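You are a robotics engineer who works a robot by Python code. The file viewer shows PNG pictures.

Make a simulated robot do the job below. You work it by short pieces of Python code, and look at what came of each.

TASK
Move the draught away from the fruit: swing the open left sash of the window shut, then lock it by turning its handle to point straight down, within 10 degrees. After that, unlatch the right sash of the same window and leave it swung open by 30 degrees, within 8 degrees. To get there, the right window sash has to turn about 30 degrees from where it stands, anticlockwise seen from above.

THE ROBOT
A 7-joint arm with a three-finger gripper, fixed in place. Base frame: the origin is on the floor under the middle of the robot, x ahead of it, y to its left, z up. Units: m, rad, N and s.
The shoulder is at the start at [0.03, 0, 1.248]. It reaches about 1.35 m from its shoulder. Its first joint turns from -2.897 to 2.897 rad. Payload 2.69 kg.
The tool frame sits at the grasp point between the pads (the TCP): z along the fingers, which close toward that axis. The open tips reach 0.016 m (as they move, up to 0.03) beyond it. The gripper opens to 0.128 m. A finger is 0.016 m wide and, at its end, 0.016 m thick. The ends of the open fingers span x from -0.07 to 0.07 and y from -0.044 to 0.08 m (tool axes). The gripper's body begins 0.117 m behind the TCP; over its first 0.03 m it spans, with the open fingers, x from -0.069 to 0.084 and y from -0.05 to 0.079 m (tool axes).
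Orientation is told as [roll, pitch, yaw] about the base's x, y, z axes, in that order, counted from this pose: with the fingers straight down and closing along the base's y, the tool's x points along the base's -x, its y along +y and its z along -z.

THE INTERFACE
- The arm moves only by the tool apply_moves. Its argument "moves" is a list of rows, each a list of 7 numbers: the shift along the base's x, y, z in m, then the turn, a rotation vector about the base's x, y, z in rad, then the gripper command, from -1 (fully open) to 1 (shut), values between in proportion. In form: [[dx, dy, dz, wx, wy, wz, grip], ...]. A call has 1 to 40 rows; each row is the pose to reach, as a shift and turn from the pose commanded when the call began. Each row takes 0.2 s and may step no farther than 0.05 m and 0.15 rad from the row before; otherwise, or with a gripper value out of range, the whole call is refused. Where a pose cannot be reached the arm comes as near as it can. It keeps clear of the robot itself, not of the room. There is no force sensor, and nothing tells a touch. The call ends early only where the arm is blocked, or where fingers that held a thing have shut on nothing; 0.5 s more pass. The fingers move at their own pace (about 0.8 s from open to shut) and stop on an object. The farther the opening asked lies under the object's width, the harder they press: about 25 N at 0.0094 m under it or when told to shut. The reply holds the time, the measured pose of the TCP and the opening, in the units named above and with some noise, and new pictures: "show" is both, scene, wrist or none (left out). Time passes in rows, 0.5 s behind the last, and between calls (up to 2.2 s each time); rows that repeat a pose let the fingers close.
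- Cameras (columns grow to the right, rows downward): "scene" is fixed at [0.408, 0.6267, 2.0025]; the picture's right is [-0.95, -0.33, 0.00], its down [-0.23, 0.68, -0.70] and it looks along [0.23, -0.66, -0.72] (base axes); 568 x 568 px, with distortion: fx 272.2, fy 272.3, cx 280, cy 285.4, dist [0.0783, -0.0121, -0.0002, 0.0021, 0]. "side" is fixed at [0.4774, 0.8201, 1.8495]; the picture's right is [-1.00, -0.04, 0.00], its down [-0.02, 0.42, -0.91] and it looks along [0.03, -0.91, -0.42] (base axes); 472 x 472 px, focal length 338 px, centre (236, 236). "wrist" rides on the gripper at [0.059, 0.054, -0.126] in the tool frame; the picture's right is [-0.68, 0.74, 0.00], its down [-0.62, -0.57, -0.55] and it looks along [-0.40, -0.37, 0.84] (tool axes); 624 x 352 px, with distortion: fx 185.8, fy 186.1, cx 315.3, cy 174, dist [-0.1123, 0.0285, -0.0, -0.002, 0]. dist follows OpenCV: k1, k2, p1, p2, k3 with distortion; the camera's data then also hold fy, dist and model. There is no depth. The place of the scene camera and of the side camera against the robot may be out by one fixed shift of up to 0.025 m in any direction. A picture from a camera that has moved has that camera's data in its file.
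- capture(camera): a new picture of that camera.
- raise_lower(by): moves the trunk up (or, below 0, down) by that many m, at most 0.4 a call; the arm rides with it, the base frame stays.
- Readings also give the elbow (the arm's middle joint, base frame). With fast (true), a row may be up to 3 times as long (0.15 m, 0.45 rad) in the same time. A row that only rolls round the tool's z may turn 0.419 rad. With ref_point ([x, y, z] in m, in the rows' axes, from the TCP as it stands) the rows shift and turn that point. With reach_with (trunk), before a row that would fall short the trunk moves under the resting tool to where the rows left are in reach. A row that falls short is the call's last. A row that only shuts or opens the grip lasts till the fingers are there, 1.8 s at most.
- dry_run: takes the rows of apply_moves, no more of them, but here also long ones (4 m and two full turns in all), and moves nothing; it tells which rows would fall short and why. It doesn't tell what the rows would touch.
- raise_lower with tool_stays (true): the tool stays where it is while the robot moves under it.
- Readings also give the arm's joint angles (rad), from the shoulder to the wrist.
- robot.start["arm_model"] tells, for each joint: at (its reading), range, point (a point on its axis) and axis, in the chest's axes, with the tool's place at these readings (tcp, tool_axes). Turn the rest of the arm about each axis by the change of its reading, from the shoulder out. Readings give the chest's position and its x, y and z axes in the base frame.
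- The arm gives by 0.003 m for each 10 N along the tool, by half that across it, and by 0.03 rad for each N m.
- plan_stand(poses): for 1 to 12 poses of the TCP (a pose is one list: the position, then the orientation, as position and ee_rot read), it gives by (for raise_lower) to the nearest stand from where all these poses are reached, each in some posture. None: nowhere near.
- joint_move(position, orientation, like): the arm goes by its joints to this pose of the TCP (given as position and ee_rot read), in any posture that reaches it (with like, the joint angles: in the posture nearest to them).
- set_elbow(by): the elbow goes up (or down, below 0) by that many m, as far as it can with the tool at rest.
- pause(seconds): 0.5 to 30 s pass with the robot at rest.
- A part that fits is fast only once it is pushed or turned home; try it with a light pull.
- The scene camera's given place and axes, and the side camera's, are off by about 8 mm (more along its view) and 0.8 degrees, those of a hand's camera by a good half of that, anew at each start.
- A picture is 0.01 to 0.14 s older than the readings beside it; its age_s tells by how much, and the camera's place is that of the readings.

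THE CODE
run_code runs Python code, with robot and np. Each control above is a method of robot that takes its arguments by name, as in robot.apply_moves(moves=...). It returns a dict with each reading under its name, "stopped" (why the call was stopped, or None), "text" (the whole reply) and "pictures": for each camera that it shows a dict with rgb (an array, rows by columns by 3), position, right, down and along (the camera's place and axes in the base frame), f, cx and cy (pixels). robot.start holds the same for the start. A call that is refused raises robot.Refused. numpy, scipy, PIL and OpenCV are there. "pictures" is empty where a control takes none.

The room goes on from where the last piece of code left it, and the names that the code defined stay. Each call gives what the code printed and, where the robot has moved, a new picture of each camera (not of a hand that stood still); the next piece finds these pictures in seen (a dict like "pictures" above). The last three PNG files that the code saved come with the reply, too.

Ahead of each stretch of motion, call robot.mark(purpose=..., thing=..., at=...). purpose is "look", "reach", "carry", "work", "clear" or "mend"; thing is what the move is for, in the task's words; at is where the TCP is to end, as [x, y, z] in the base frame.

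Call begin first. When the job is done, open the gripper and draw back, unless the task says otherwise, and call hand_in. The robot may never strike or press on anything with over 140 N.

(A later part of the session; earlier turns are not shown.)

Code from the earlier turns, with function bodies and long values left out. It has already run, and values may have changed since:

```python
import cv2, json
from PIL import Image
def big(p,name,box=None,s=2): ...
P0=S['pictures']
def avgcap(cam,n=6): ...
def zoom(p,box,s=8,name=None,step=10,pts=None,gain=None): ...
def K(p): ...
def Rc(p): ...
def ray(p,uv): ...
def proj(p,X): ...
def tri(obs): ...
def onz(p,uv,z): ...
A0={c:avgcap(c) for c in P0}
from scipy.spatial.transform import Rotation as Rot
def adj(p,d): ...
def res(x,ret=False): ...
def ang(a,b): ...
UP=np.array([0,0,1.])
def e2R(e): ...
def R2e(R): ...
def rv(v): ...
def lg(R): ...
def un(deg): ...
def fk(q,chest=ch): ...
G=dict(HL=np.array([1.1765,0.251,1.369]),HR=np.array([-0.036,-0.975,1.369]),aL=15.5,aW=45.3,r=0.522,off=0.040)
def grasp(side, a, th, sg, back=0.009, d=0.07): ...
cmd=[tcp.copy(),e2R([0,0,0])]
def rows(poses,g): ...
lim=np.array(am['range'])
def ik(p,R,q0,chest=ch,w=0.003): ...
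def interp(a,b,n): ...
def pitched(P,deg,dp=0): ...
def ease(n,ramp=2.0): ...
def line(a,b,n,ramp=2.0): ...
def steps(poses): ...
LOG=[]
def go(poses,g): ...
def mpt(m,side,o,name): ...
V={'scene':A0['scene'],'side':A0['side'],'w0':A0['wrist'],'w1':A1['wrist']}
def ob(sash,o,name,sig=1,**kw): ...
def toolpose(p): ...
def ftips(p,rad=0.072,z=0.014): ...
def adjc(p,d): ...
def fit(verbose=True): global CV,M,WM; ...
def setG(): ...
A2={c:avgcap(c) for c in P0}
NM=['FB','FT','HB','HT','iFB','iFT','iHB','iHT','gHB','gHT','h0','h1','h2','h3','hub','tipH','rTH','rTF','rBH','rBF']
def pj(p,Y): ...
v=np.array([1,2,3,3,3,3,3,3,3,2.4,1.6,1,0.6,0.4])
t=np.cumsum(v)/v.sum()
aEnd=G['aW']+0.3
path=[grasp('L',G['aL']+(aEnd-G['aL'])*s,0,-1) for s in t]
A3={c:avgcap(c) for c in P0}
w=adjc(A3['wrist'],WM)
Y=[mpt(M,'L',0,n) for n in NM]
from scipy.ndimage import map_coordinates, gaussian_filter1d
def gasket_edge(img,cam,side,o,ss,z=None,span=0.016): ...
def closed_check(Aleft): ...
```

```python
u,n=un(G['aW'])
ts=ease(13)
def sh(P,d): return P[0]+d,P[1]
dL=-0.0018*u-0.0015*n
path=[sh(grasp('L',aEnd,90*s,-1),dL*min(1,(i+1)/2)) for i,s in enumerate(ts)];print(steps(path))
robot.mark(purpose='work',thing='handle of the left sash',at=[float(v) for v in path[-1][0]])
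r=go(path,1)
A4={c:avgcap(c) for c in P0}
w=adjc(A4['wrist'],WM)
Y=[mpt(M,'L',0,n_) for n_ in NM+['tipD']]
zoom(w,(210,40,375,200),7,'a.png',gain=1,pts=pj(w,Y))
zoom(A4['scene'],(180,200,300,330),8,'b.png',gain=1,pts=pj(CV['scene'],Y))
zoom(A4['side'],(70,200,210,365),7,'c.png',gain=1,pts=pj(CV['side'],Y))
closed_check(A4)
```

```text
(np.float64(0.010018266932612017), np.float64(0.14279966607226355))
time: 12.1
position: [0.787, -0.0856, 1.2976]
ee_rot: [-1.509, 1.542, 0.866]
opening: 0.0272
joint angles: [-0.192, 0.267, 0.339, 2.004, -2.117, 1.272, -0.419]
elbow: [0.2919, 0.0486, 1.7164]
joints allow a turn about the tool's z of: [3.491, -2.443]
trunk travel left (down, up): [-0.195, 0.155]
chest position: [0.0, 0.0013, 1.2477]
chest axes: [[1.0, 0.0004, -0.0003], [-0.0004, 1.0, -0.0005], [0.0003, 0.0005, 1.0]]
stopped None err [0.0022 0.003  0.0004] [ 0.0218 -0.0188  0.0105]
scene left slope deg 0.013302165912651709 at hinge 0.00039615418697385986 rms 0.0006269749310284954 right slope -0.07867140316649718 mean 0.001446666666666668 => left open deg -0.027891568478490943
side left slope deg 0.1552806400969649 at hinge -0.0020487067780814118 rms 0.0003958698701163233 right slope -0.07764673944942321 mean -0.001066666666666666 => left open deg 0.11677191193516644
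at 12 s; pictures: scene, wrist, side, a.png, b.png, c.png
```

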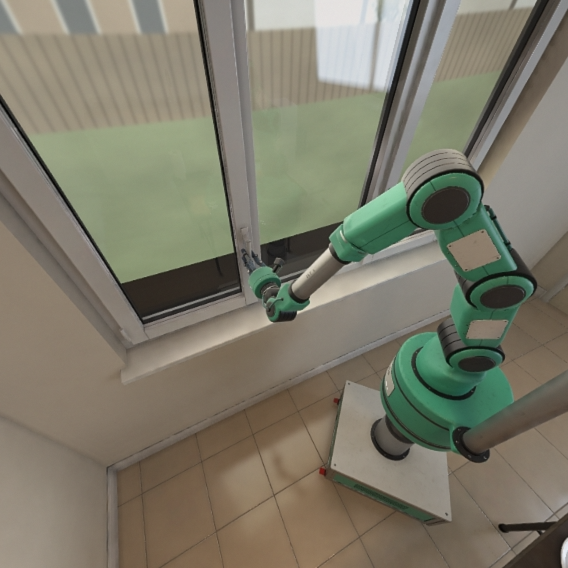

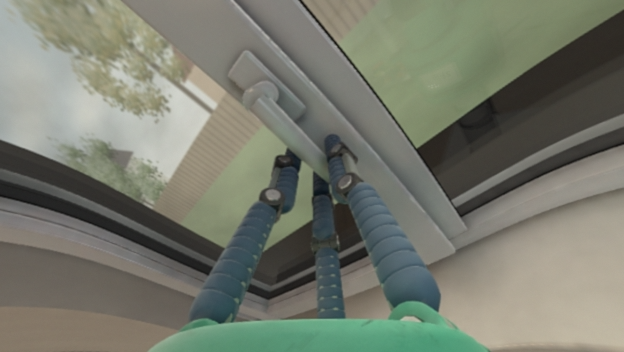

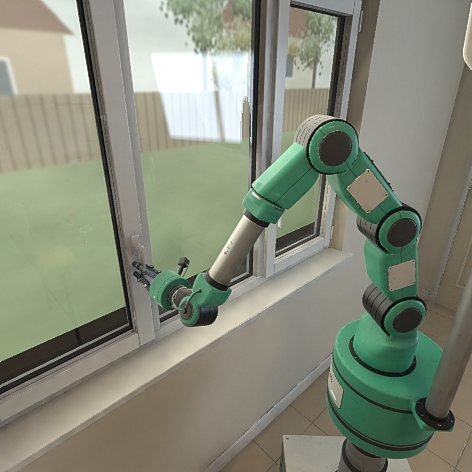

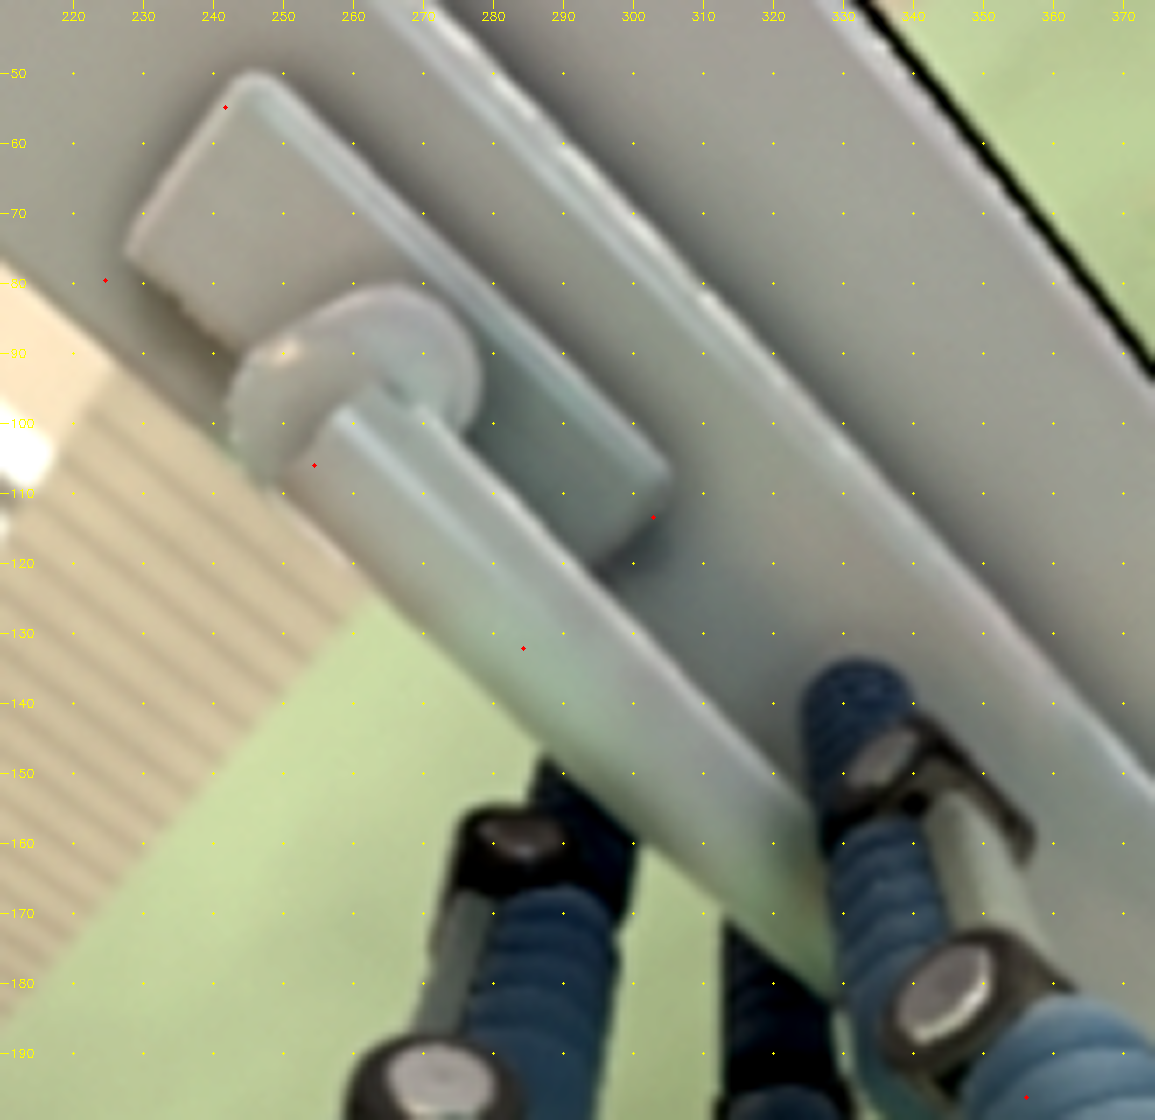

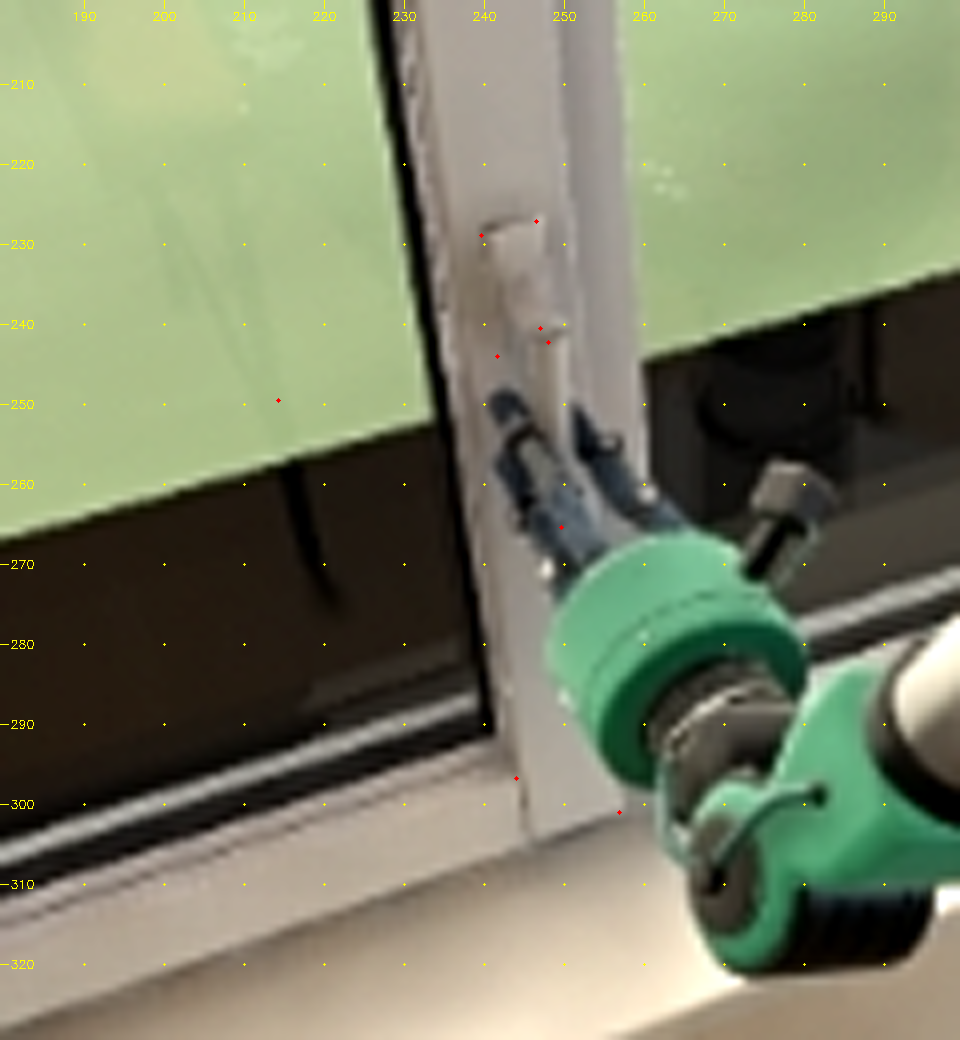

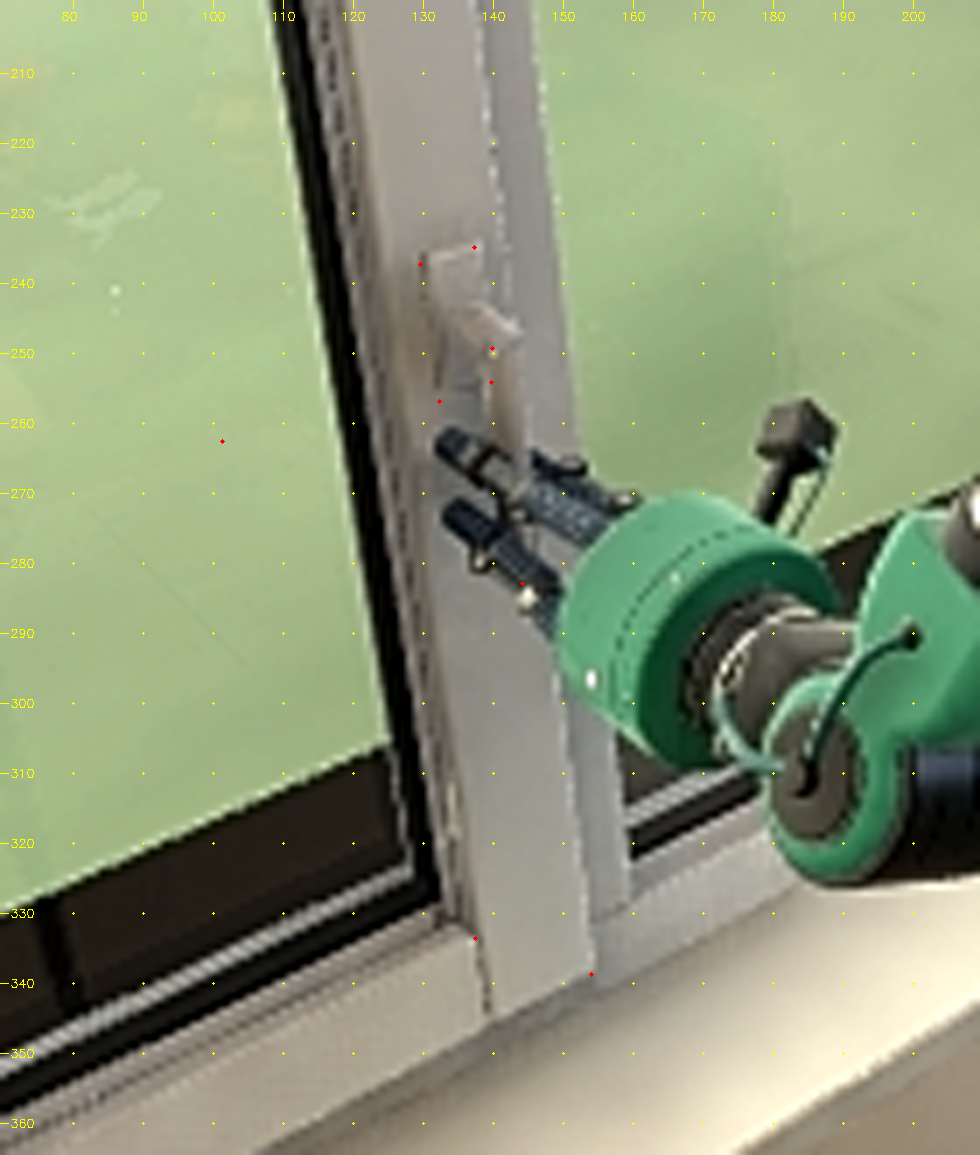

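```python
def rect(img,cam,side,o,t,sr,zr,res=0.00025):
    ss=np.arange(sr[0],sr[1],res*np.sign(sr[1]-sr[0]));zz=np.arange(zr[1],zr[0],-res)
    O=mpt(M,side,o,(0,t,0));E=mpt(M,side,o,(1,t,0))-O
    Pn=O+ss[None,:,None]*E+zz[:,None,None]*UP
    uv=proj(cam,Pn.reshape(-1,3)).reshape(len(zz),len(ss),2).astype(np.float32)
    im=cv2.remap(img,uv[...,0],uv[...,1],cv2.INTER_CUBIC)
    lo,hi=np.percentile(im,1),np.percentile(im,99.7);im=np.clip((im.astype(float)-lo)/(hi-lo)*255,0,255).astype(np.uint8)
    k=int(round(0.01/res));im[::8,::k]=(255,0,0);im[::k,::8]=(255,0,0)
    return im
sh_=G['r']
im=rect(A4['wrist']['rgb'],adjc(A4['wrist'],WM),'L',0,M['off'],(sh_-0.06,sh_+0.07),(M['zh']-0.14,M['zh']+0.05),0.0002)
Image.fromarray(im).save('a.png')
zoom(w,(400,180,500,280),8,'b.png',gain=1,pts=pj(w,Y));zoom(w,(220,250,320,330),8,'c.png',gain=1,pts=pj(w,Y))
```

```text
at 12 s; pictures: a.png, b.png, c.png
```

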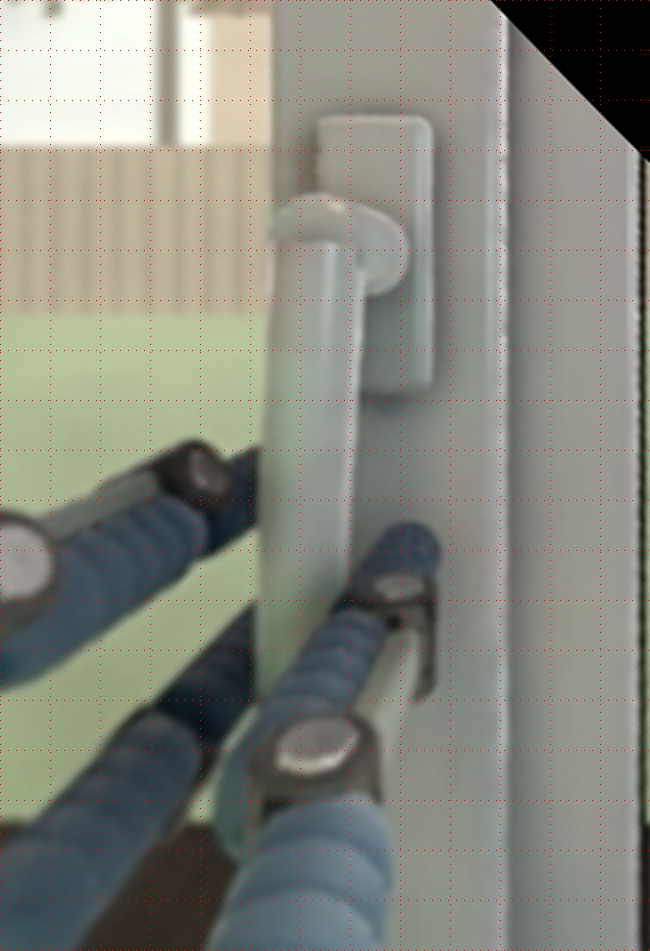

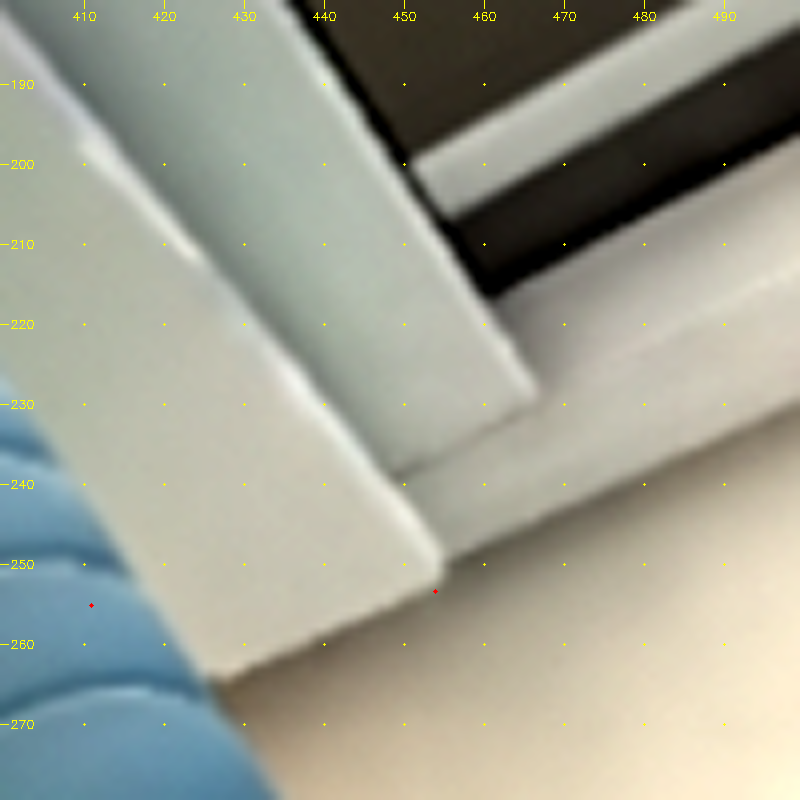

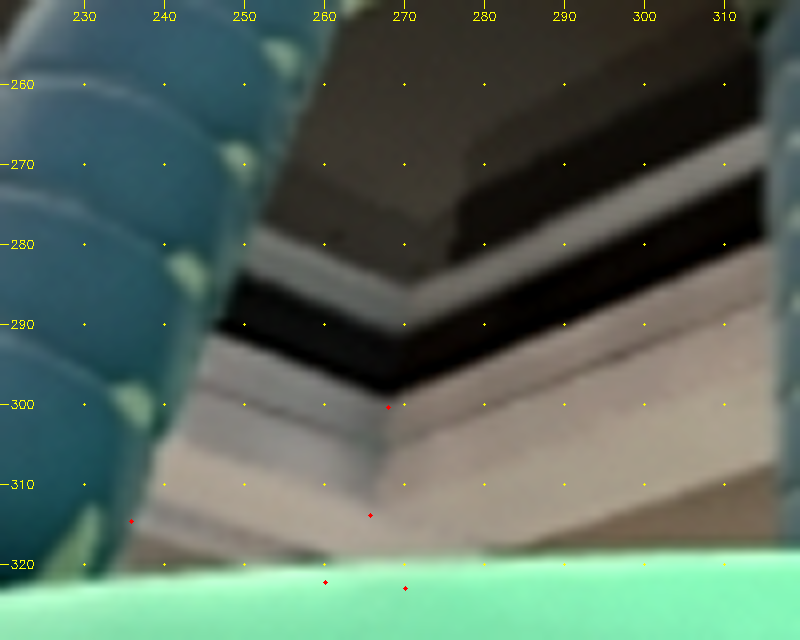

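```python
V['w2']=A2['wrist'];V['w3']=A3['wrist'];V['w4']=A4['wrist']
for nm,uv in dict(rTH=(253.5,129.5),rTF=(231.5,110),rBH=(304.5,76.5),rBF=(281,51)).items(): ob('L','oL',nm,1,w2=uv)
for nm,uv in dict(rTH=(253.3,129),rTF=(231.5,109.7),rBH=(304,76),rBF=(281,51)).items(): ob('L',0,nm,1,w3=uv)
for nm,uv in dict(rTH=(227,75.8),rTF=(244.3,50.3),rBF=(305,109),FB=(455.3,252),gHB=(267.7,298.7)).items(): ob('L',0,nm,1,w4=uv)
ob('L',0,'tipH',0.7,side=(102.3,261.5),scene=(215.7,249));ob('L',0,'FB',0.7,side=(154.7,337.8));ob('L',0,'iFB',0.7,side=(137.3,333),scene=(244.5,296.5))
fit(False)
for a in (('L',0),('R',0)): print(a,mpt(M,*a,'hub'))
setG()
def graspk(side,a,th,sg,k,back=0.009,d=0.07):
    p,R=grasp(side,a,th,sg,back,d);return p,R@rv(UP*k*2*np.pi/3)
for sg in(-1,1):
  for k in range(3):
    P=graspk('R',G['aW'],90,sg,k,0.08)
    best=min((ik(*P,np.array([1.5,-0.16,0.53,2.41,-0.76,-1.31,j])) for j in(-2,0,2)),key=lambda o:o[1]);q=best[0];out=[np.round(q[4:],2)]
    for a,th,b in((0,90,.009),(0,135,.009),(0,180,.009),(15,180,.009),(30,180,.009),(30,180,.1)):
        q,e=ik(*graspk('R',G['aW']+a,th,sg,k,b),q);out.append(np.round(q[4:],2))
    print(sg,k,*out)
```

```text
cost 40.86792794672118 {'hx': (1.183, 0.0029), 'hy': (0.2484, 0.0016), 'aW': (45.1264, 0.1252), 'D': (1.7222, 0.007), 'oL': (29.9425, 0.1706), 's0': (0.0065, 0.0032), 's1': (0.5553, 0.003), 't0': (-0.0023, 0.0019), 'w': (0.0599, 0.0012), 'z0': (0.9716, 0.0028), 'z1': (2.1572, 0.0042), 'tg': (-0.0367, 0.0023), 'wg': (0.0627, 0.0027), 'hb0': (0.0318, 0.0029), 'hb1': (0.1146, 0.003), 'dsh': (0.0002, 0.0009), 'zh': (1.3679, 0.0008), 'off': (0.0384, 0.002), 'ln': (0.1204, 0.001), 'rw': (0.013, 0.0003), 'rh': (0.0338, 0.0004), 'rt': (0.0085, 0.0017), 'oR': (30.0, 30.0), 'oLc': (-0.0, 5.0), 'thL': (90.0, 30.0), 'thR':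 (90.0, 30.0)}
('L', 0) [ 0.7851 -0.0969  1.3679]
('R', 0) [ 0.3115 -0.5726  1.3679]
-1 0 [-0.73 -1.27 -2.89] [-0.61 -1.22 -2.9 ] [-1.12 -0.85 -3.  ] [-1.76 -0.55 -3.  ] [-1.78 -1.11 -3.  ] [-1.81 -1.69 -3.  ] [-1.8  -1.89 -3.  ]
-1 1 [-0.73 -1.28 -0.79] [-0.61 -1.22 -0.81] [-0.74 -1.19 -1.5 ] [-0.83 -1.11 -2.16] [-1.37 -1.43 -2.  ] [-1.78 -1.74 -1.96] [-1.91 -1.84 -1.96]
-1 2 [-0.73 -1.28  1.3 ] [-0.61 -1.22  1.28] [-0.74 -1.19  0.59] [-0.83 -1.11 -0.07] [-1.37 -1.43  0.09] [-1.78 -1.74  0.13] [-1.91 -1.84  0.13]
1 0 [-0.75 -1.31  0.23] [-0.63 -1.25  0.22] [-0.75 -1.21 -0.46] [-0.82 -1.12 -1.13] [-1.37 -1.43 -0.97] [-1.78 -1.74 -0.92] [-1.91 -1.84 -0.93]
1 1 [-0.75 -1.31  2.33] [-0.63 -1.25  2.32] [-0.75 -1.21  1.63] [-0.82 -1.12  0.96] [-1.37 -1.43  1.13] [-1.78 -1.73  1.17] [-1.91 -1.84  1.16]
1 2 [-0.75 -1.31 -1.86] [-0.63 -1.25 -1.87] [-0.75 -1.2  -2.56] [-0.94 -0.96 -3.  ] [-1.41 -1.39 -2.83] [-1.75 -1.77 -2.81] [-1.85 -1.9  -2.82]
at 12 s; pictures: none, as the robot has not moved
```

```python
u,n=un(G['aW']);qn=np.array(LOG[-1]['joint angles'])
def jac(q):
    p,R,_=fk(q);J=np.zeros((6,7))
    for i in range(7):
        d=np.zeros(7);d[i]=1e-5;p2,R2,_=fk(q+d);J[:,i]=np.r_[p2-p,lg(R2@R.T)]/1e-5
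    return J
def sim(q,poses,start,sub=3,lam=1e-4):
    out=[];cur=start
    for P in poses:
        for p,R in interp(cur,P,sub):
            for it in range(3):
                p1,R1,_=fk(q);e=np.r_[p-p1,lg(R@R1.T)];J=jac(q);q=np.clip(q+J.T@np.linalg.solve(J@J.T+lam*np.eye(6),e),lim[:,0],lim[:,1])
        cur=P;out.append(q)
    return np.array(out)
Pa=(cmd[0]+0.07*n,cmd[1]);retreat=line(tuple(cmd),Pa,4,1)
qa=sim(qn,retreat,tuple(cmd))[-1]
SG,KK=-1,1
Pb=graspk('R',G['aW'],90,SG,KK,0.08)
def transit(N=22,dz=0.02,dn=0.03,dpitch=0):
    qb=np.array([1.5,-0.16,0.53,2.41,-0.73,-1.28,-0.79])
    for rep in range(3):
        qb=ik(*Pb,qb)[0];q=qa.copy();out=[];Q=[]
        for t in ease(N):
            b=np.sin(np.pi*t);p=Pa[0]+(Pb[0]-Pa[0])*t+b*(dz*UP+dn*n);q[4:]=qa[4:]+(qb[4:]-qa[4:])*t
            for it in range(5): q[:4]+=np.linalg.pinv(jac(q)[:3,:4])@(p-fk(q)[0])
            out.append((p,rv(u*np.radians(dpitch)*b)@fk(q)[1]));Q.append(q.copy())
        qb=q.copy()
    out=[(p,Rot.from_matrix(R).as_matrix()) for p,R in out]
    out[-1]=Pb;return out,np.array(Q)
tr,Q=transit()
Qs=sim(qa,tr,Pa)
H=G['HL']
for (p,R),q,qs in zip(tr,Q,Qs): print(np.round(q,2),np.round(qs,2),'tcp n',round((p-H)@n,3),'z_t(u,n,up)',np.round([R[:,2]@u,R[:,2]@n,R[2,2]],2))
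print(steps(retreat+tr))
rest=[graspk('R',G['aW']+a,th,SG,KK,b) for a,th,b in((0,90,.009),(0,135,.009),(0,180,.009),(15,180,.009),(30,180,.009),(30,180,.1))]
for dp in(-15,-8,0,8,15):
    t2,_=transit(dpitch=dp);print(dp,robot.dry_run(moves=rows(retreat+t2+rest,-1))['text'])
```

```text
[-0.29  0.19  0.35  2.09 -1.99  1.3  -0.45] [-0.29  0.19  0.34  2.09 -1.99  1.3  -0.45] tcp n 0.116 z_t(u,n,up) [ 0.   -1.   -0.04]
[-0.28  0.13  0.33  2.13 -1.95  1.21 -0.46] [-0.28  0.14  0.33  2.14 -1.95  1.21 -0.46] tcp n 0.119 z_t(u,n,up) [-0.01 -0.99 -0.12]
[-0.24  0.05  0.31  2.18 -1.88  1.08 -0.48] [-0.24  0.06  0.3   2.19 -1.89  1.08 -0.48] tcp n 0.124 z_t(u,n,up) [-0.01 -0.97 -0.24]
[-0.19 -0.04  0.29  2.23 -1.82  0.94 -0.5 ] [-0.19 -0.02  0.27  2.25 -1.82  0.94 -0.5 ] tcp n 0.129 z_t(u,n,up) [-0.01 -0.94 -0.34]
[-0.13 -0.11  0.27  2.27 -1.75  0.81 -0.52] [-0.13 -0.09  0.24  2.29 -1.76  0.81 -0.52] tcp n 0.133 z_t(u,n,up) [ 0.   -0.9  -0.44]
[-0.05 -0.18  0.25  2.31 -1.69  0.68 -0.54] [-0.05 -0.16  0.21  2.34 -1.7   0.68 -0.53] tcp n 0.137 z_t(u,n,up) [ 0.02 -0.86 -0.51]
[ 0.04 -0.25  0.23  2.35 -1.62  0.54 -0.56] [ 0.04 -0.22  0.18  2.38 -1.64  0.54 -0.55] tcp n 0.14 z_t(u,n,up) [ 0.06 -0.82 -0.57]
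[ 0.14 -0.3   0.21  2.38 -1.56  0.41 -0.58] [ 0.14 -0.27  0.15  2.42 -1.58  0.41 -0.56] tcp n 0.143 z_t(u,n,up) [ 0.09 -0.79 -0.61]
[ 0.26 -0.35  0.2   2.42 -1.49  0.27 -0.6 ] [ 0.26 -0.31  0.13  2.45 -1.53  0.27 -0.57] tcp n 0.145 z_t(u,n,up) [ 0.13 -0.76 -0.63]
[ 0.38 -0.39  0.19  2.44 -1.43  0.14 -0.62] [ 0.38 -0.34  0.12  2.49 -1.5   0.14 -0.56] tcp n 0.146 z_t(u,n,up) [ 0.17 -0.75 -0.64]
[ 0.52 -0.41  0.19  2.47 -1.36  0.01 -0.64] [ 0.52 -0.41  0.18  2.48 -1.52  0.01 -0.49] tcp n 0.146 z_t(u,n,up) [ 0.2  -0.75 -0.63]
[ 0.65 -0.43  0.19  2.5  -1.3  -0.13 -0.66] [ 0.65 -0.51  0.33  2.43 -1.48 -0.12 -0.48] tcp n 0.146 z_t(u,n,up) [ 0.22 -0.76 -0.61]
[ 0.79 -0.44  0.2   2.52 -1.23 -0.26 -0.68] [ 0.79 -0.58  0.43  2.4  -1.4  -0.25 -0.51] tcp n 0.145 z_t(u,n,up) [ 0.24 -0.79 -0.57]
[ 0.92 -0.43  0.22  2.54 -1.17 -0.39 -0.7 ] [ 0.92 -0.62  0.5   2.38 -1.32 -0.37 -0.54] tcp n 0.144 z_t(u,n,up) [ 0.25 -0.82 -0.52]
[ 1.04 -0.41  0.23  2.55 -1.11 -0.53 -0.72] [ 1.04 -0.64  0.56  2.37 -1.24 -0.5  -0.57] tcp n 0.141 z_t(u,n,up) [ 0.24 -0.85 -0.47]
[ 1.15 -0.38  0.26  2.56 -1.04 -0.66 -0.74] [ 1.15 -0.64  0.62  2.36 -1.16 -0.62 -0.6 ] tcp n 0.139 z_t(u,n,up) [ 0.23 -0.89 -0.4 ]
[ 1.24 -0.33  0.28  2.56 -0.98 -0.79 -0.76] [ 1.24 -0.63  0.68  2.34 -1.08 -0.73 -0.62] tcp n 0.135 z_t(u,n,up) [ 0.2  -0.92 -0.33]
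[ 1.33 -0.28  0.31  2.55 -0.91 -0.93 -0.78] [ 1.33 -0.6   0.74  2.31 -1.   -0.85 -0.64] tcp n 0.131 z_t(u,n,up) [ 0.16 -0.95 -0.25]
[ 1.39 -0.21  0.35  2.54 -0.85 -1.06 -0.8 ] [ 1.39 -0.57  0.81  2.28 -0.92 -0.96 -0.66] tcp n 0.127 z_t(u,n,up) [ 0.12 -0.98 -0.17]
[ 1.44 -0.14  0.38  2.51 -0.78 -1.2  -0.82] [ 1.44 -0.54  0.87  2.24 -0.84 -1.07 -0.68] tcp n 0.123 z_t(u,n,up) [ 0.06 -0.99 -0.09]
[ 1.46 -0.09  0.4   2.5  -0.74 -1.28 -0.84] [ 1.46 -0.51  0.92  2.2  -0.79 -1.15 -0.7 ] tcp n 0.12 z_t(u,n,up) [ 0.02 -1.   -0.03]
[ 1.47 -0.07  0.41  2.48 -0.72 -1.33 -0.84] [ 1.47 -0.49  0.94  2.18 -0.76 -1.18 -0.7 ] tcp n 0.118 z_t(u,n,up) [ 0. -1.  0.]
(np.float64(0.034047844829377324), np.float64(0.13678644906564433))
-15 would fall short: row 18, 19, 20, 21, 22, 23, 24, 25, 26, 27, 28, 29, 30, 31, 32 (row 18: the arm would meet the robot's body; short by 0.014 m and 0.052 rad; another posture of the arm reaches the last pose; with reach_with the robot looks for a place from which the rows are in reach)
-8 would fall short: row 18, 19, 20, 21, 22, 23, 24, 25, 26, 27, 28, 29, 30, 31, 32 (row 18: the arm would meet the robot's body; short by 0.014 m and 0.052 rad; another posture of the arm reaches the last pose; with reach_with the robot looks for a place from which the rows are in reach)
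0 would fall short: row 18, 19, 20, 21, 22, 23, 24, 25, 26, 27, 28, 29, 30, 31, 32 (row 18: the arm would meet the robot's body; short by 0.033 m and 0.122 rad; another posture of the arm reaches the last pose; with reach_with the robot looks for a place from which the rows are in reach)
8 would fall short: row 18, 19, 20, 21, 22, 23, 24, 25, 26, 27, 28, 29, 30, 31, 32 (row 18: the arm would meet the robot's body; short by 0.032 m and 0.14 rad; another posture of the arm reaches the last pose; with reach_with the robot looks for a place from which the rows are in reach)
15 would fall short: row 18, 19, 20, 21, 22, 23, 24, 25, 26, 27, 28, 29, 30, 31, 32 (row 18: the arm would meet the robot's body; short by 0.032 m and 0.14 rad; another posture of the arm reaches the last pose; with reach_with the robot looks for a place from which the rows are in reach)
at 12 s; pictures: scene, wrist, side
```

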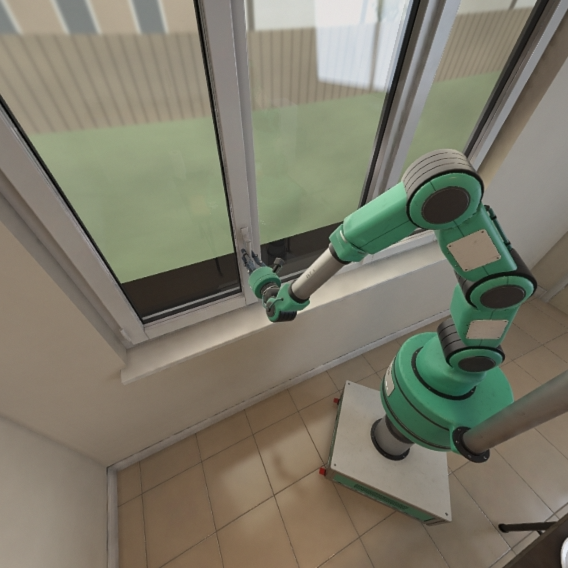

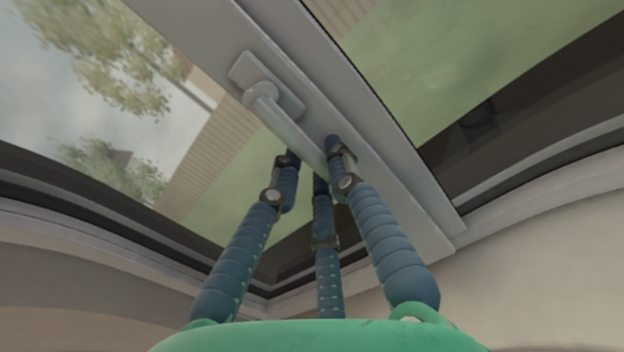

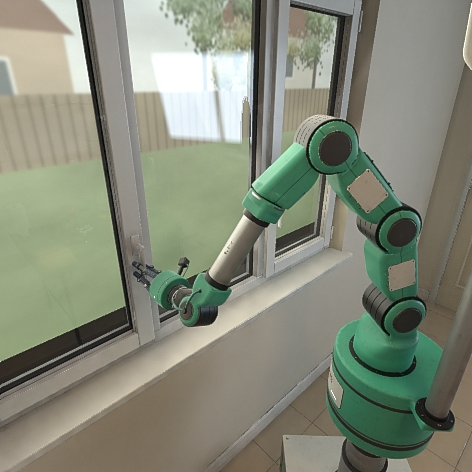

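```python
print('mast foot',tri([(CV['scene'],(471,444)),(CV['side'],(434.5,414))]))
for dz,dn in((-0.05,0.0),(-0.1,0.0),(-0.1,0.02),(-0.14,0.02)):
    tr,Q=transit(dz=dz,dn=dn);Qs=sim(qa,tr,Pa)
    print(dz,dn,'minJ2',Q[:,1].min(),Qs[:,1].min(),'maxJ4',Qs[:,3].max(),'end',np.round(Qs[-1],2),steps(retreat+tr))
    for dp in(-8,0,8):
        t2,_=transit(dz=dz,dn=dn,dpitch=dp);print('  ',dp,robot.dry_run(moves=rows(retreat+t2+rest,-1))['text'])
```

```text
mast foot (array([-0.0323,  0.2046,  1.0606]), [array([-0.2, -0.1]), array([0.2, 0. ])])
-0.05 0.0 minJ2 -0.2860704941776736 -0.5322955188757469 maxJ4 2.4186089101336123 end [ 1.47 -0.48  0.93  2.19 -0.76 -1.19 -0.71] (np.float64(0.03443424881202509), np.float64(0.14775462136099093))
   -8 would fall short: row 18, 19, 20, 21, 22, 23, 24, 25, 26, 27, 28, 29, 30, 31, 32 (row 18: the arm would meet the robot's body; short by 0.016 m and 0.07 rad; another posture of the arm reaches the last pose; with reach_with the robot looks for a place from which the rows are in reach)
   0 every row is in reach
   8 would fall short: row 18, 19, 20, 21, 22, 23, 24, 25, 26, 27, 28, 29, 30, 31, 32 (row 18: the arm would meet the robot's body; short by 0.014 m and 0.052 rad; another posture of the arm reaches the last pose; with reach_with the robot looks for a place from which the rows are in reach)
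-0.1 0.0 minJ2 -0.21603899284103745 -0.5027445610226035 maxJ4 2.399183956076188 end [ 1.47 -0.48  0.93  2.19 -0.76 -1.19 -0.71] (np.float64(0.03688984920703741), np.float64(0.15701847345379455))
   -8 would fall short: row 18 (row 18: the arm would meet the robot's body; short by 0.016 m and 0.07 rad; another posture of the arm reaches the last pose; with reach_with the robot looks for a place from which the rows are in reach)
   0 every row is in reach
   8 would fall short: row 18, 19, 20, 21, 22, 23, 24, 25, 26, 27, 28, 29, 30, 31, 32 (row 18: the arm would meet the robot's body; short by 0.014 m and 0.07 rad; another posture of the arm reaches the last pose; with reach_with the robot looks for a place from which the rows are in reach)
-0.1 0.02 minJ2 -0.24790822458096462 -0.5214358231811885 maxJ4 2.4342854517247656 end [ 1.47 -0.49  0.94  2.19 -0.76 -1.19 -0.71] (np.float64(0.03700323691894602), np.float64(0.1596093601759131))
   -8 would fall short: row 18, 19, 20, 21, 22, 23, 24, 25, 26, 27, 28, 29, 30, 31, 32 (row 18: the arm would meet the robot's body; short by 0.016 m and 0.087 rad; another posture of the arm reaches the last pose; with reach_with the robot looks for a place from which the rows are in reach)
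   0 every row is in reach
   8 would fall short: row 18, 19, 20, 21, 22, 23, 24, 25, 26, 27, 28, 29, 30, 31, 32 (row 18: the arm would meet the robot's body; short by 0.015 m and 0.07 rad; another posture of the arm reaches the last pose; with reach_with the robot looks for a place from which the rows are in reach)
-0.14 0.02 minJ2 -0.1880016506751617 -0.5010066516081145 maxJ4 2.412011571359819 end [ 1.47 -0.49  0.93  2.19 -0.76 -1.19 -0.71] (np.float64(0.039911206348282866), np.float64(0.16740049197040888))
   -8 would fall short: row 18, 19, 20, 21, 22, 23, 24, 25, 26, 27, 28, 29, 30, 31, 32 (row 18: the arm would meet the robot's body; short by 0.017 m and 0.087 rad; another posture of the arm reaches the last pose; with reach_with the robot looks for a place from which the rows are in reach)
   0 every row is in reach
   8 would fall short: row 18, 19, 20, 21, 22, 23, 24, 25, 26, 27, 28, 29, 30, 31, 32 (row 18: the arm would meet the robot's body; short by 0.007 m and 0.035 rad; another posture of the arm reaches the last pose; with reach_with the robot looks for a place from which the rows are in reach)
at 12 s; pictures: scene, wrist, side
```

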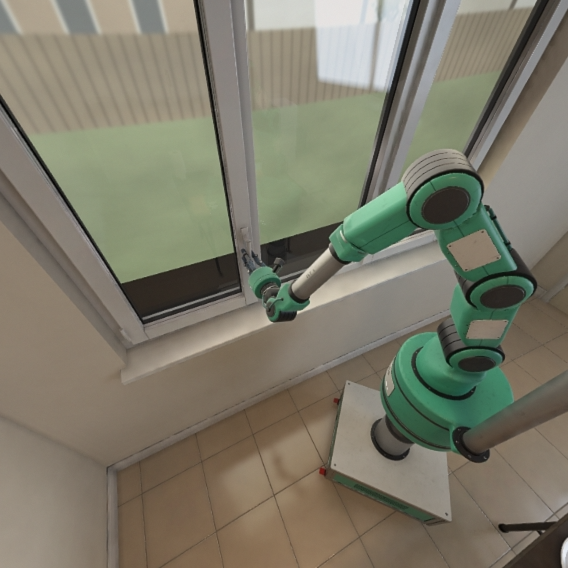

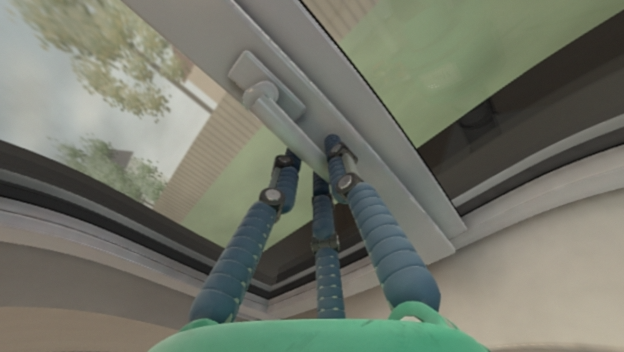

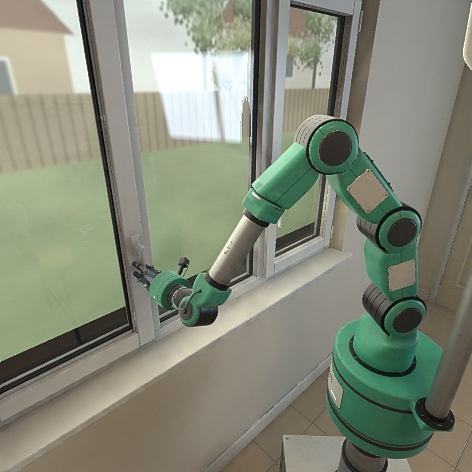

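```python
from scipy.interpolate import PchipInterpolator
def transit(N=24,dz=-0.08,dn=0.015,dpitch=0,j5c=-1.57,tw=(0.3,0.68),j7b=-0.8):
    qb=np.array([1.47,-0.07,0.41,2.48,-0.72,-1.33,j7b])
    for rep in range(3):
        qb=ik(*Pb,qb)[0];q=qa.copy();out=[];Q=[]
        f5=PchipInterpolator([0,tw[0],tw[1],1],[qa[4],j5c,j5c,qb[4]]);m7=(qa[6]+qb[6])/2
        f7=PchipInterpolator([0,tw[0],tw[1],1],[qa[6],m7,m7,qb[6]]) if j7b<0 else (lambda t:qa[6]+(qb[6]-qa[6])*t)
        for t in ease(N):
            b=np.sin(np.pi*t);p=Pa[0]+(Pb[0]-Pa[0])*t+b*(dz*UP+dn*n);q[4:]=[f5(t),qa[5]+(qb[5]-qa[5])*t,f7(t)]
            for it in range(4): q[:4]+=np.linalg.pinv(jac(q)[:3,:4])@(p-fk(q)[0])
            out.append((p,rv(u*np.radians(dpitch)*b)@fk(q)[1]));Q.append(q.copy())
        qb=q.copy()
    out=[(p,Rot.from_matrix(R).as_matrix()) for p,R in out]
    out[-1]=Pb;return out,np.array(Q)
def rotlen(tr): return sum(np.linalg.norm(lg(b[1]@a[1].T)) for a,b in zip([Pa]+tr,tr))
for (SG,KK,j7b) in((-1,1,-0.8),(1,0,0.2)):
  Pb=graspk('R',G['aW'],90,SG,KK,0.08)
  rest=[graspk('R',G['aW']+a,th,SG,KK,b) for a,th,b in((0,90,.009),(0,135,.009),(0,180,.009),(15,180,.009),(30,180,.009),(30,180,.1))]
  for dz in(-0.08,):
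    for dp in(-8,-4,0,4,8):
        t2,Q=transit(dz=dz,dpitch=dp,j7b=j7b);Qs=sim(qa,t2,Pa,sub=2)
        print(SG,KK,dz,dp,'minJ2',round(Q[:,1].min(),2),round(Qs[:,1].min(),2),'maxJ4',round(Qs[:,3].max(),2),'end',np.round(Qs[-1],2),np.round(steps(retreat+t2),3),round(rotlen(t2),2),robot.dry_run(moves=rows(retreat+t2+rest,-1))['text'][:150])
```

```text
-1 1 -0.08 -8 minJ2 -0.26 -1.37 maxJ4 2.38 end [ 1.47 -1.28  1.66  1.82 -0.95 -0.9  -0.34] [0.033 0.188] 2.76 every row is in reach
-1 1 -0.08 -4 minJ2 -0.26 -1.03 maxJ4 2.38 end [ 1.47 -1.03  1.47  1.91 -0.87 -0.99 -0.47] [0.033 0.192] 2.83 every row is in reach
-1 1 -0.08 0 minJ2 -0.26 -0.3 maxJ4 2.42 end [ 1.47 -0.23  0.63  2.36 -0.73 -1.28 -0.8 ] [0.033 0.197] 2.91 every row is in reach
-1 1 -0.08 4 minJ2 -0.26 -1.47 maxJ4 2.57 end [ 1.48 -1.47  1.66  1.78  2.09  0.85 -3.  ] [0.033 0.202] 2.99 would fall short: row 19, 20, 21, 22, 23, 24, 25, 26, 27, 28, 29, 30, 31, 32, 33, 34 (row 19: the arm would meet the robot's body; short by 0.009 m an
-1 1 -0.08 8 minJ2 -0.26 -1.47 maxJ4 2.54 end [ 1.48 -1.47  1.66  1.78  2.09  0.85 -3.  ] [0.033 0.207] 3.08 would fall short: row 19, 20, 21, 22, 23, 24, 25, 26, 27, 28, 29, 30, 31, 32, 33, 34 (row 19: the arm would meet the robot's body; short by 0.009 m an
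1 0 -0.08 -8 minJ2 -0.26 -1.27 maxJ4 2.35 end [ 1.5  -1.25  1.66  1.8  -0.97 -0.93  0.72] [0.033 0.234] 3.52 every row is in reach
1 0 -0.08 -4 minJ2 -0.26 -0.77 maxJ4 2.36 end [ 1.5  -0.75  1.23  2.01 -0.83 -1.09  0.47] [0.033 0.236] 3.57 every row is in reach
1 0 -0.08 0 minJ2 -0.26 -0.25 maxJ4 2.48 end [ 1.5  -0.05  0.4   2.48 -0.74 -1.33  0.21] [0.033 0.239] 3.62 every row is in reach
1 0 -0.08 4 minJ2 -0.26 -0.13 maxJ4 2.57 end [ 1.5   0.01  0.31  2.53  2.4   1.35 -2.94] [0.033 0.242] 3.68 would fall short: row 30, 31, 32, 33, 34 (row 30: the arm would meet the robot's body; short by 0.037 m and 0.524 rad; another posture of the arm reac
1 0 -0.08 8 minJ2 -0.26 -0.11 maxJ4 2.54 end [ 1.5   0.01  0.3   2.53  2.4   1.35 -2.94] [0.033 0.246] 3.75 would fall short: row 30, 31, 32, 33, 34 (row 30: the arm would meet the robot's body; short by 0.037 m and 0.524 rad; another posture of the arm reac
at 12 s; pictures: scene, wrist, side
```

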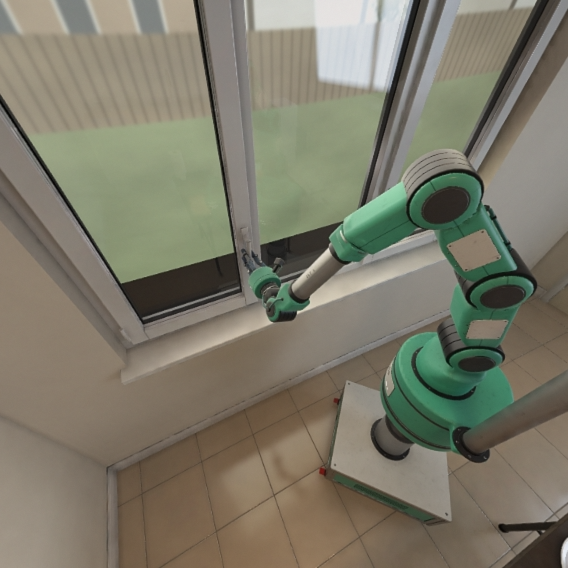

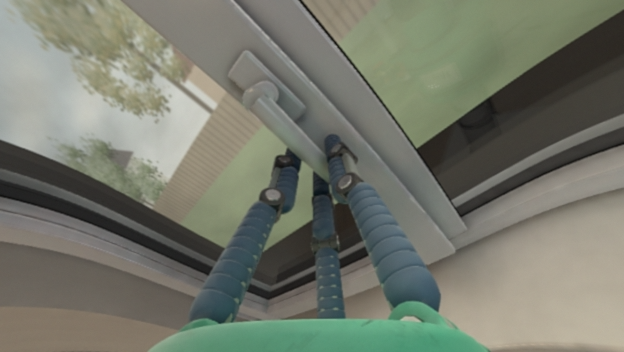

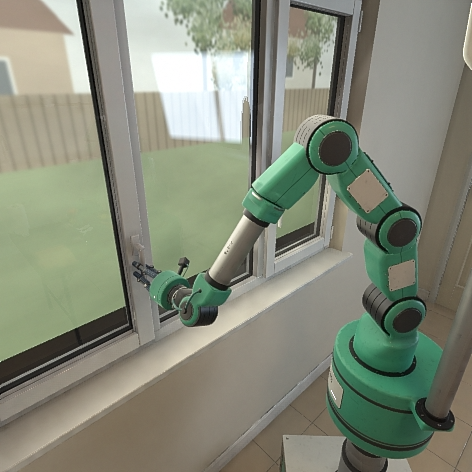

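```python
robot.mark(purpose='clear',thing='handle of the left sash',at=[float(v) for v in Pa[0]])
r=go([(cmd[0].copy(),cmd[1].copy())]+retreat,-1)
A5={c:avgcap(c) for c in P0}
closed_check(A5)
im=rect(A5['wrist']['rgb'],adjc(A5['wrist'],WM),'L',0,M['off'],(G['r']-0.06,G['r']+0.07),(M['zh']-0.14,M['zh']+0.05),0.0002)
Image.fromarray(im).save('a.png')
```

```text
time: 14.3
position: [0.7336, -0.039, 1.2952]
ee_rot: [1.671, 1.57, -2.247]
opening: 0.1279
joint angles: [-0.304, 0.225, 0.361, 2.07, -2.014, 1.349, -0.435]
elbow: [0.269, 0.0747, 1.7253]
joints allow a turn about the tool's z of: [3.491, -2.443]
trunk travel left (down, up): [-0.195, 0.155]
chest position: [-0.0001, 0.0003, 1.2517]
chest axes: [[1.0, 0.0004, 0.0001], [-0.0004, 1.0, -0.0002], [-0.0001, 0.0002, 1.0]]
stopped None err [-0.0016  0.0002 -0.002 ] [-0.0006  0.0005  0.0007]
scene left slope deg -0.06549539705084279 at hinge 0.001987688672278836 rms 0.0006637340890299253 right slope -0.1818208840186636 mean 0.001486666666666667 => left open deg -0.045929336394048226
side left slope deg 0.011747503721228666 at hinge 0.0016311087241537266 rms 0.0005309634250245547 right slope -0.12512282500720828 mean -0.0006333333333333335 => left open deg 0.10017916970454885
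at 14 s; pictures: scene, wrist, side, a.png
```

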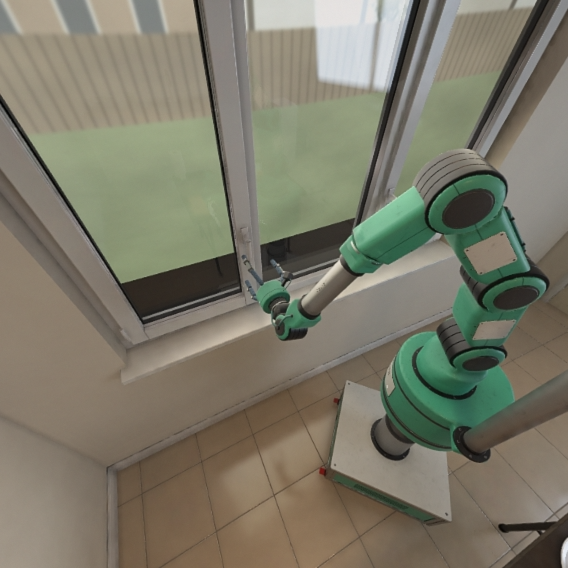

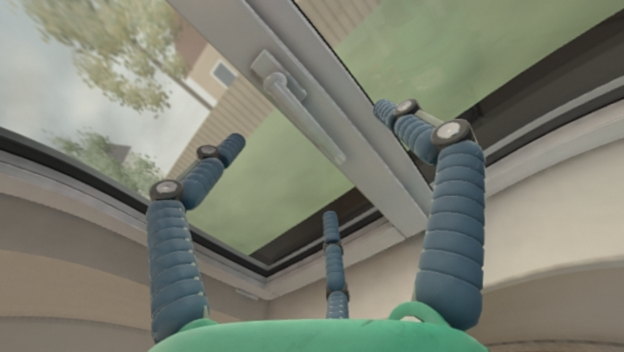

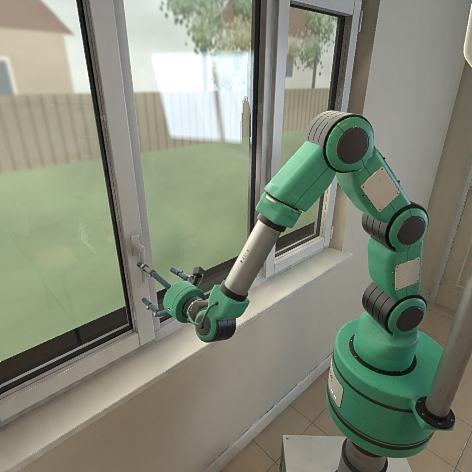

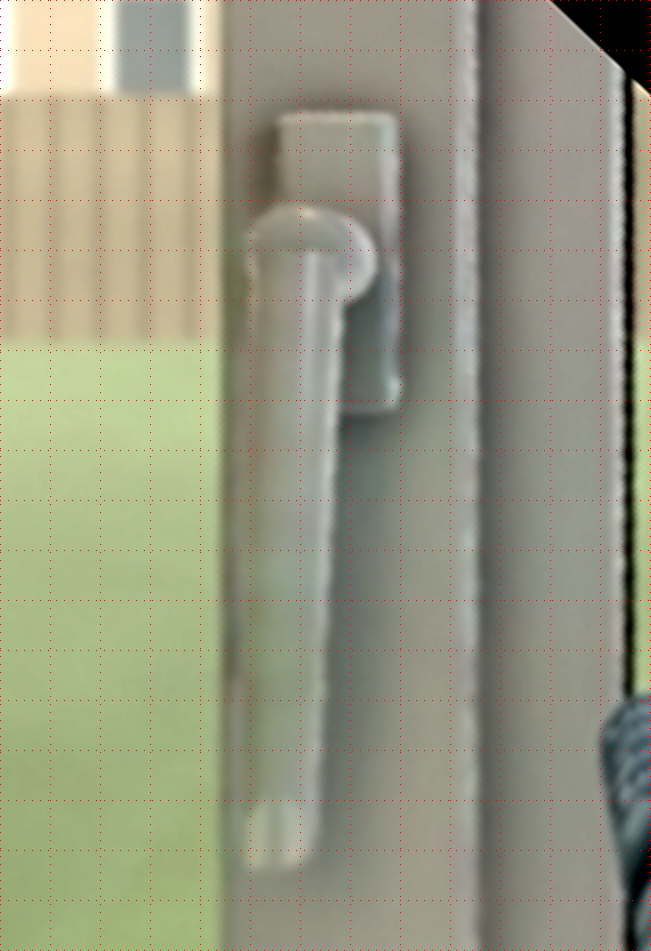

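```python
qa=np.array(LOG[-1]['joint angles']);ch=np.array(LOG[-1]['chest position']);fk.__defaults__=(ch,);ik.__defaults__=(ch,0.003)
SG,KK=-1,1
Pa=tuple(cmd);Pb=graspk('R',G['aW'],90,SG,KK,0.08)
rest=[graspk('R',G['aW']+a,th,SG,KK,b) for a,th,b in((0,90,.009),(0,135,.009),(0,180,.009),(15,180,.009),(30,180,.009),(30,180,.1))]
def resample(start,poses,N):
    Pp=[start]+list(poses)
    d=[np.hypot(np.linalg.norm(b[0]-a[0])/0.06,np.linalg.norm(lg(b[1]@a[1].T))/0.15) for a,b in zip(Pp,Pp[1:])];s=np.r_[0,np.cumsum(d)];out=[]
    for t in ease(N)*s[-1]:
        i=min(np.searchsorted(s,t,'right')-1,len(d)-1);f=(t-s[i])/d[i];a,b=Pp[i],Pp[i+1]
        out.append((a[0]+(b[0]-a[0])*f,rv(lg(b[1]@a[1].T)*f)@a[1]))
    return out
TR={}
for dp in(-6,-4,-2,-1,0,1,2,3):
    t2,Q=transit(N=36,dz=-0.08,dpitch=dp,tw=(0.35,0.62));t2=resample(Pa,t2,25);TR[dp]=t2;Qs=sim(qa,t2,Pa,sub=2)
    print(dp,'minJ2',round(Q[:,1].min(),2),round(Qs[:,1].min(),2),'maxJ4',round(Qs[:,3].max(),2),'end',np.round(Qs[-1],2),np.round(steps(t2),3),robot.dry_run(moves=rows(t2+rest,-1))['text'][:150])
for p,R in TR[-1]:
    F=[p+R@np.array([-0.08*np.sin(a),0.08*np.cos(a),0.016]) for a in(0,2.094,-2.094)]
    print(round((G['HL']-p)@u,2),round(p[2],2),'nearest finger off the sash plane',round(min((f-G['HL'])@n for f in F),3))
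```

```text
-6 minJ2 -0.26 -1.31 maxJ4 2.38 end [ 1.47 -1.27  1.66  1.83 -0.94 -0.91 -0.35] [0.036 0.131] every row is in reach
-4 minJ2 -0.26 -1.07 maxJ4 2.38 end [ 1.47 -1.07  1.51  1.89 -0.88 -0.98 -0.45] [0.036 0.133] every row is in reach
-2 minJ2 -0.26 -0.73 maxJ4 2.39 end [ 1.47 -0.73  1.19  2.05 -0.8  -1.1  -0.62] [0.036 0.134] every row is in reach
-1 minJ2 -0.26 -0.52 maxJ4 2.4 end [ 1.47 -0.52  0.98  2.16 -0.76 -1.18 -0.7 ] [0.036 0.135] every row is in reach
0 minJ2 -0.26 -0.31 maxJ4 2.42 end [ 1.47 -0.27  0.69  2.33 -0.73 -1.27 -0.79] [0.036 0.136] every row is in reach
1 minJ2 -0.26 -0.16 maxJ4 2.57 end [ 1.47  0.03  0.29  2.55 -0.71 -1.36 -0.87] [0.036 0.137] every row is in reach
2 minJ2 -0.26 -0.13 maxJ4 2.57 end [ 1.47  0.03  0.29  2.55 -0.71 -1.36 -0.87] [0.037 0.137] would fall short: row 14, 15, 16, 17, 18, 19, 20, 21, 22, 23, 24, 25, 26, 27, 28, 29, 30, 31 (row 14: the arm would meet the robot's body; short by 0.
3 minJ2 -0.26 -0.55 maxJ4 2.57 end [ 1.47 -0.55  1.01  2.15 -0.76 -1.17 -0.69] [0.037 0.138] would fall short: row 14, 15, 16, 17, 18, 19, 20, 21, 22, 23, 24, 25, 26, 27, 28, 29, 30, 31 (row 14: the arm would meet the robot's body; short by 0.
0.53 1.29 nearest finger off the sash plane 0.096
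0.55 1.29 nearest finger off the sash plane 0.091
0.58 1.28 nearest finger off the sash plane 0.084
0.61 1.27 nearest finger off the sash plane 0.078
0.64 1.26 nearest finger off the sash plane 0.073
0.67 1.25 nearest finger off the sash plane 0.069
0.7 1.24 nearest finger off the sash plane 0.065
0.73 1.23 nearest finger off the sash plane 0.063
0.77 1.22 nearest finger off the sash plane 0.061
0.81 1.22 nearest finger off the sash plane 0.06
0.84 1.22 nearest finger off the sash plane 0.06
0.88 1.22 nearest finger off the sash plane 0.06
0.91 1.22 nearest finger off the sash plane 0.06
0.94 1.22 nearest finger off the sash plane 0.061
0.98 1.23 nearest finger off the sash plane 0.062
1.0 1.24 nearest finger off the sash plane 0.064
1.03 1.24 nearest finger off the sash plane 0.068
1.05 1.25 nearest finger off the sash plane 0.071
1.07 1.26 nearest finger off the sash plane 0.076
1.1 1.26 nearest finger off the sash plane 0.08
1.12 1.27 nearest finger off the sash plane 0.085
1.14 1.28 nearest finger off the sash plane 0.091
1.17 1.29 nearest finger off the sash plane 0.096
1.18 1.29 nearest finger off the sash plane 0.1
1.19 1.3 nearest finger off the sash plane 0.102
at 14 s; pictures: scene, wrist, side
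```

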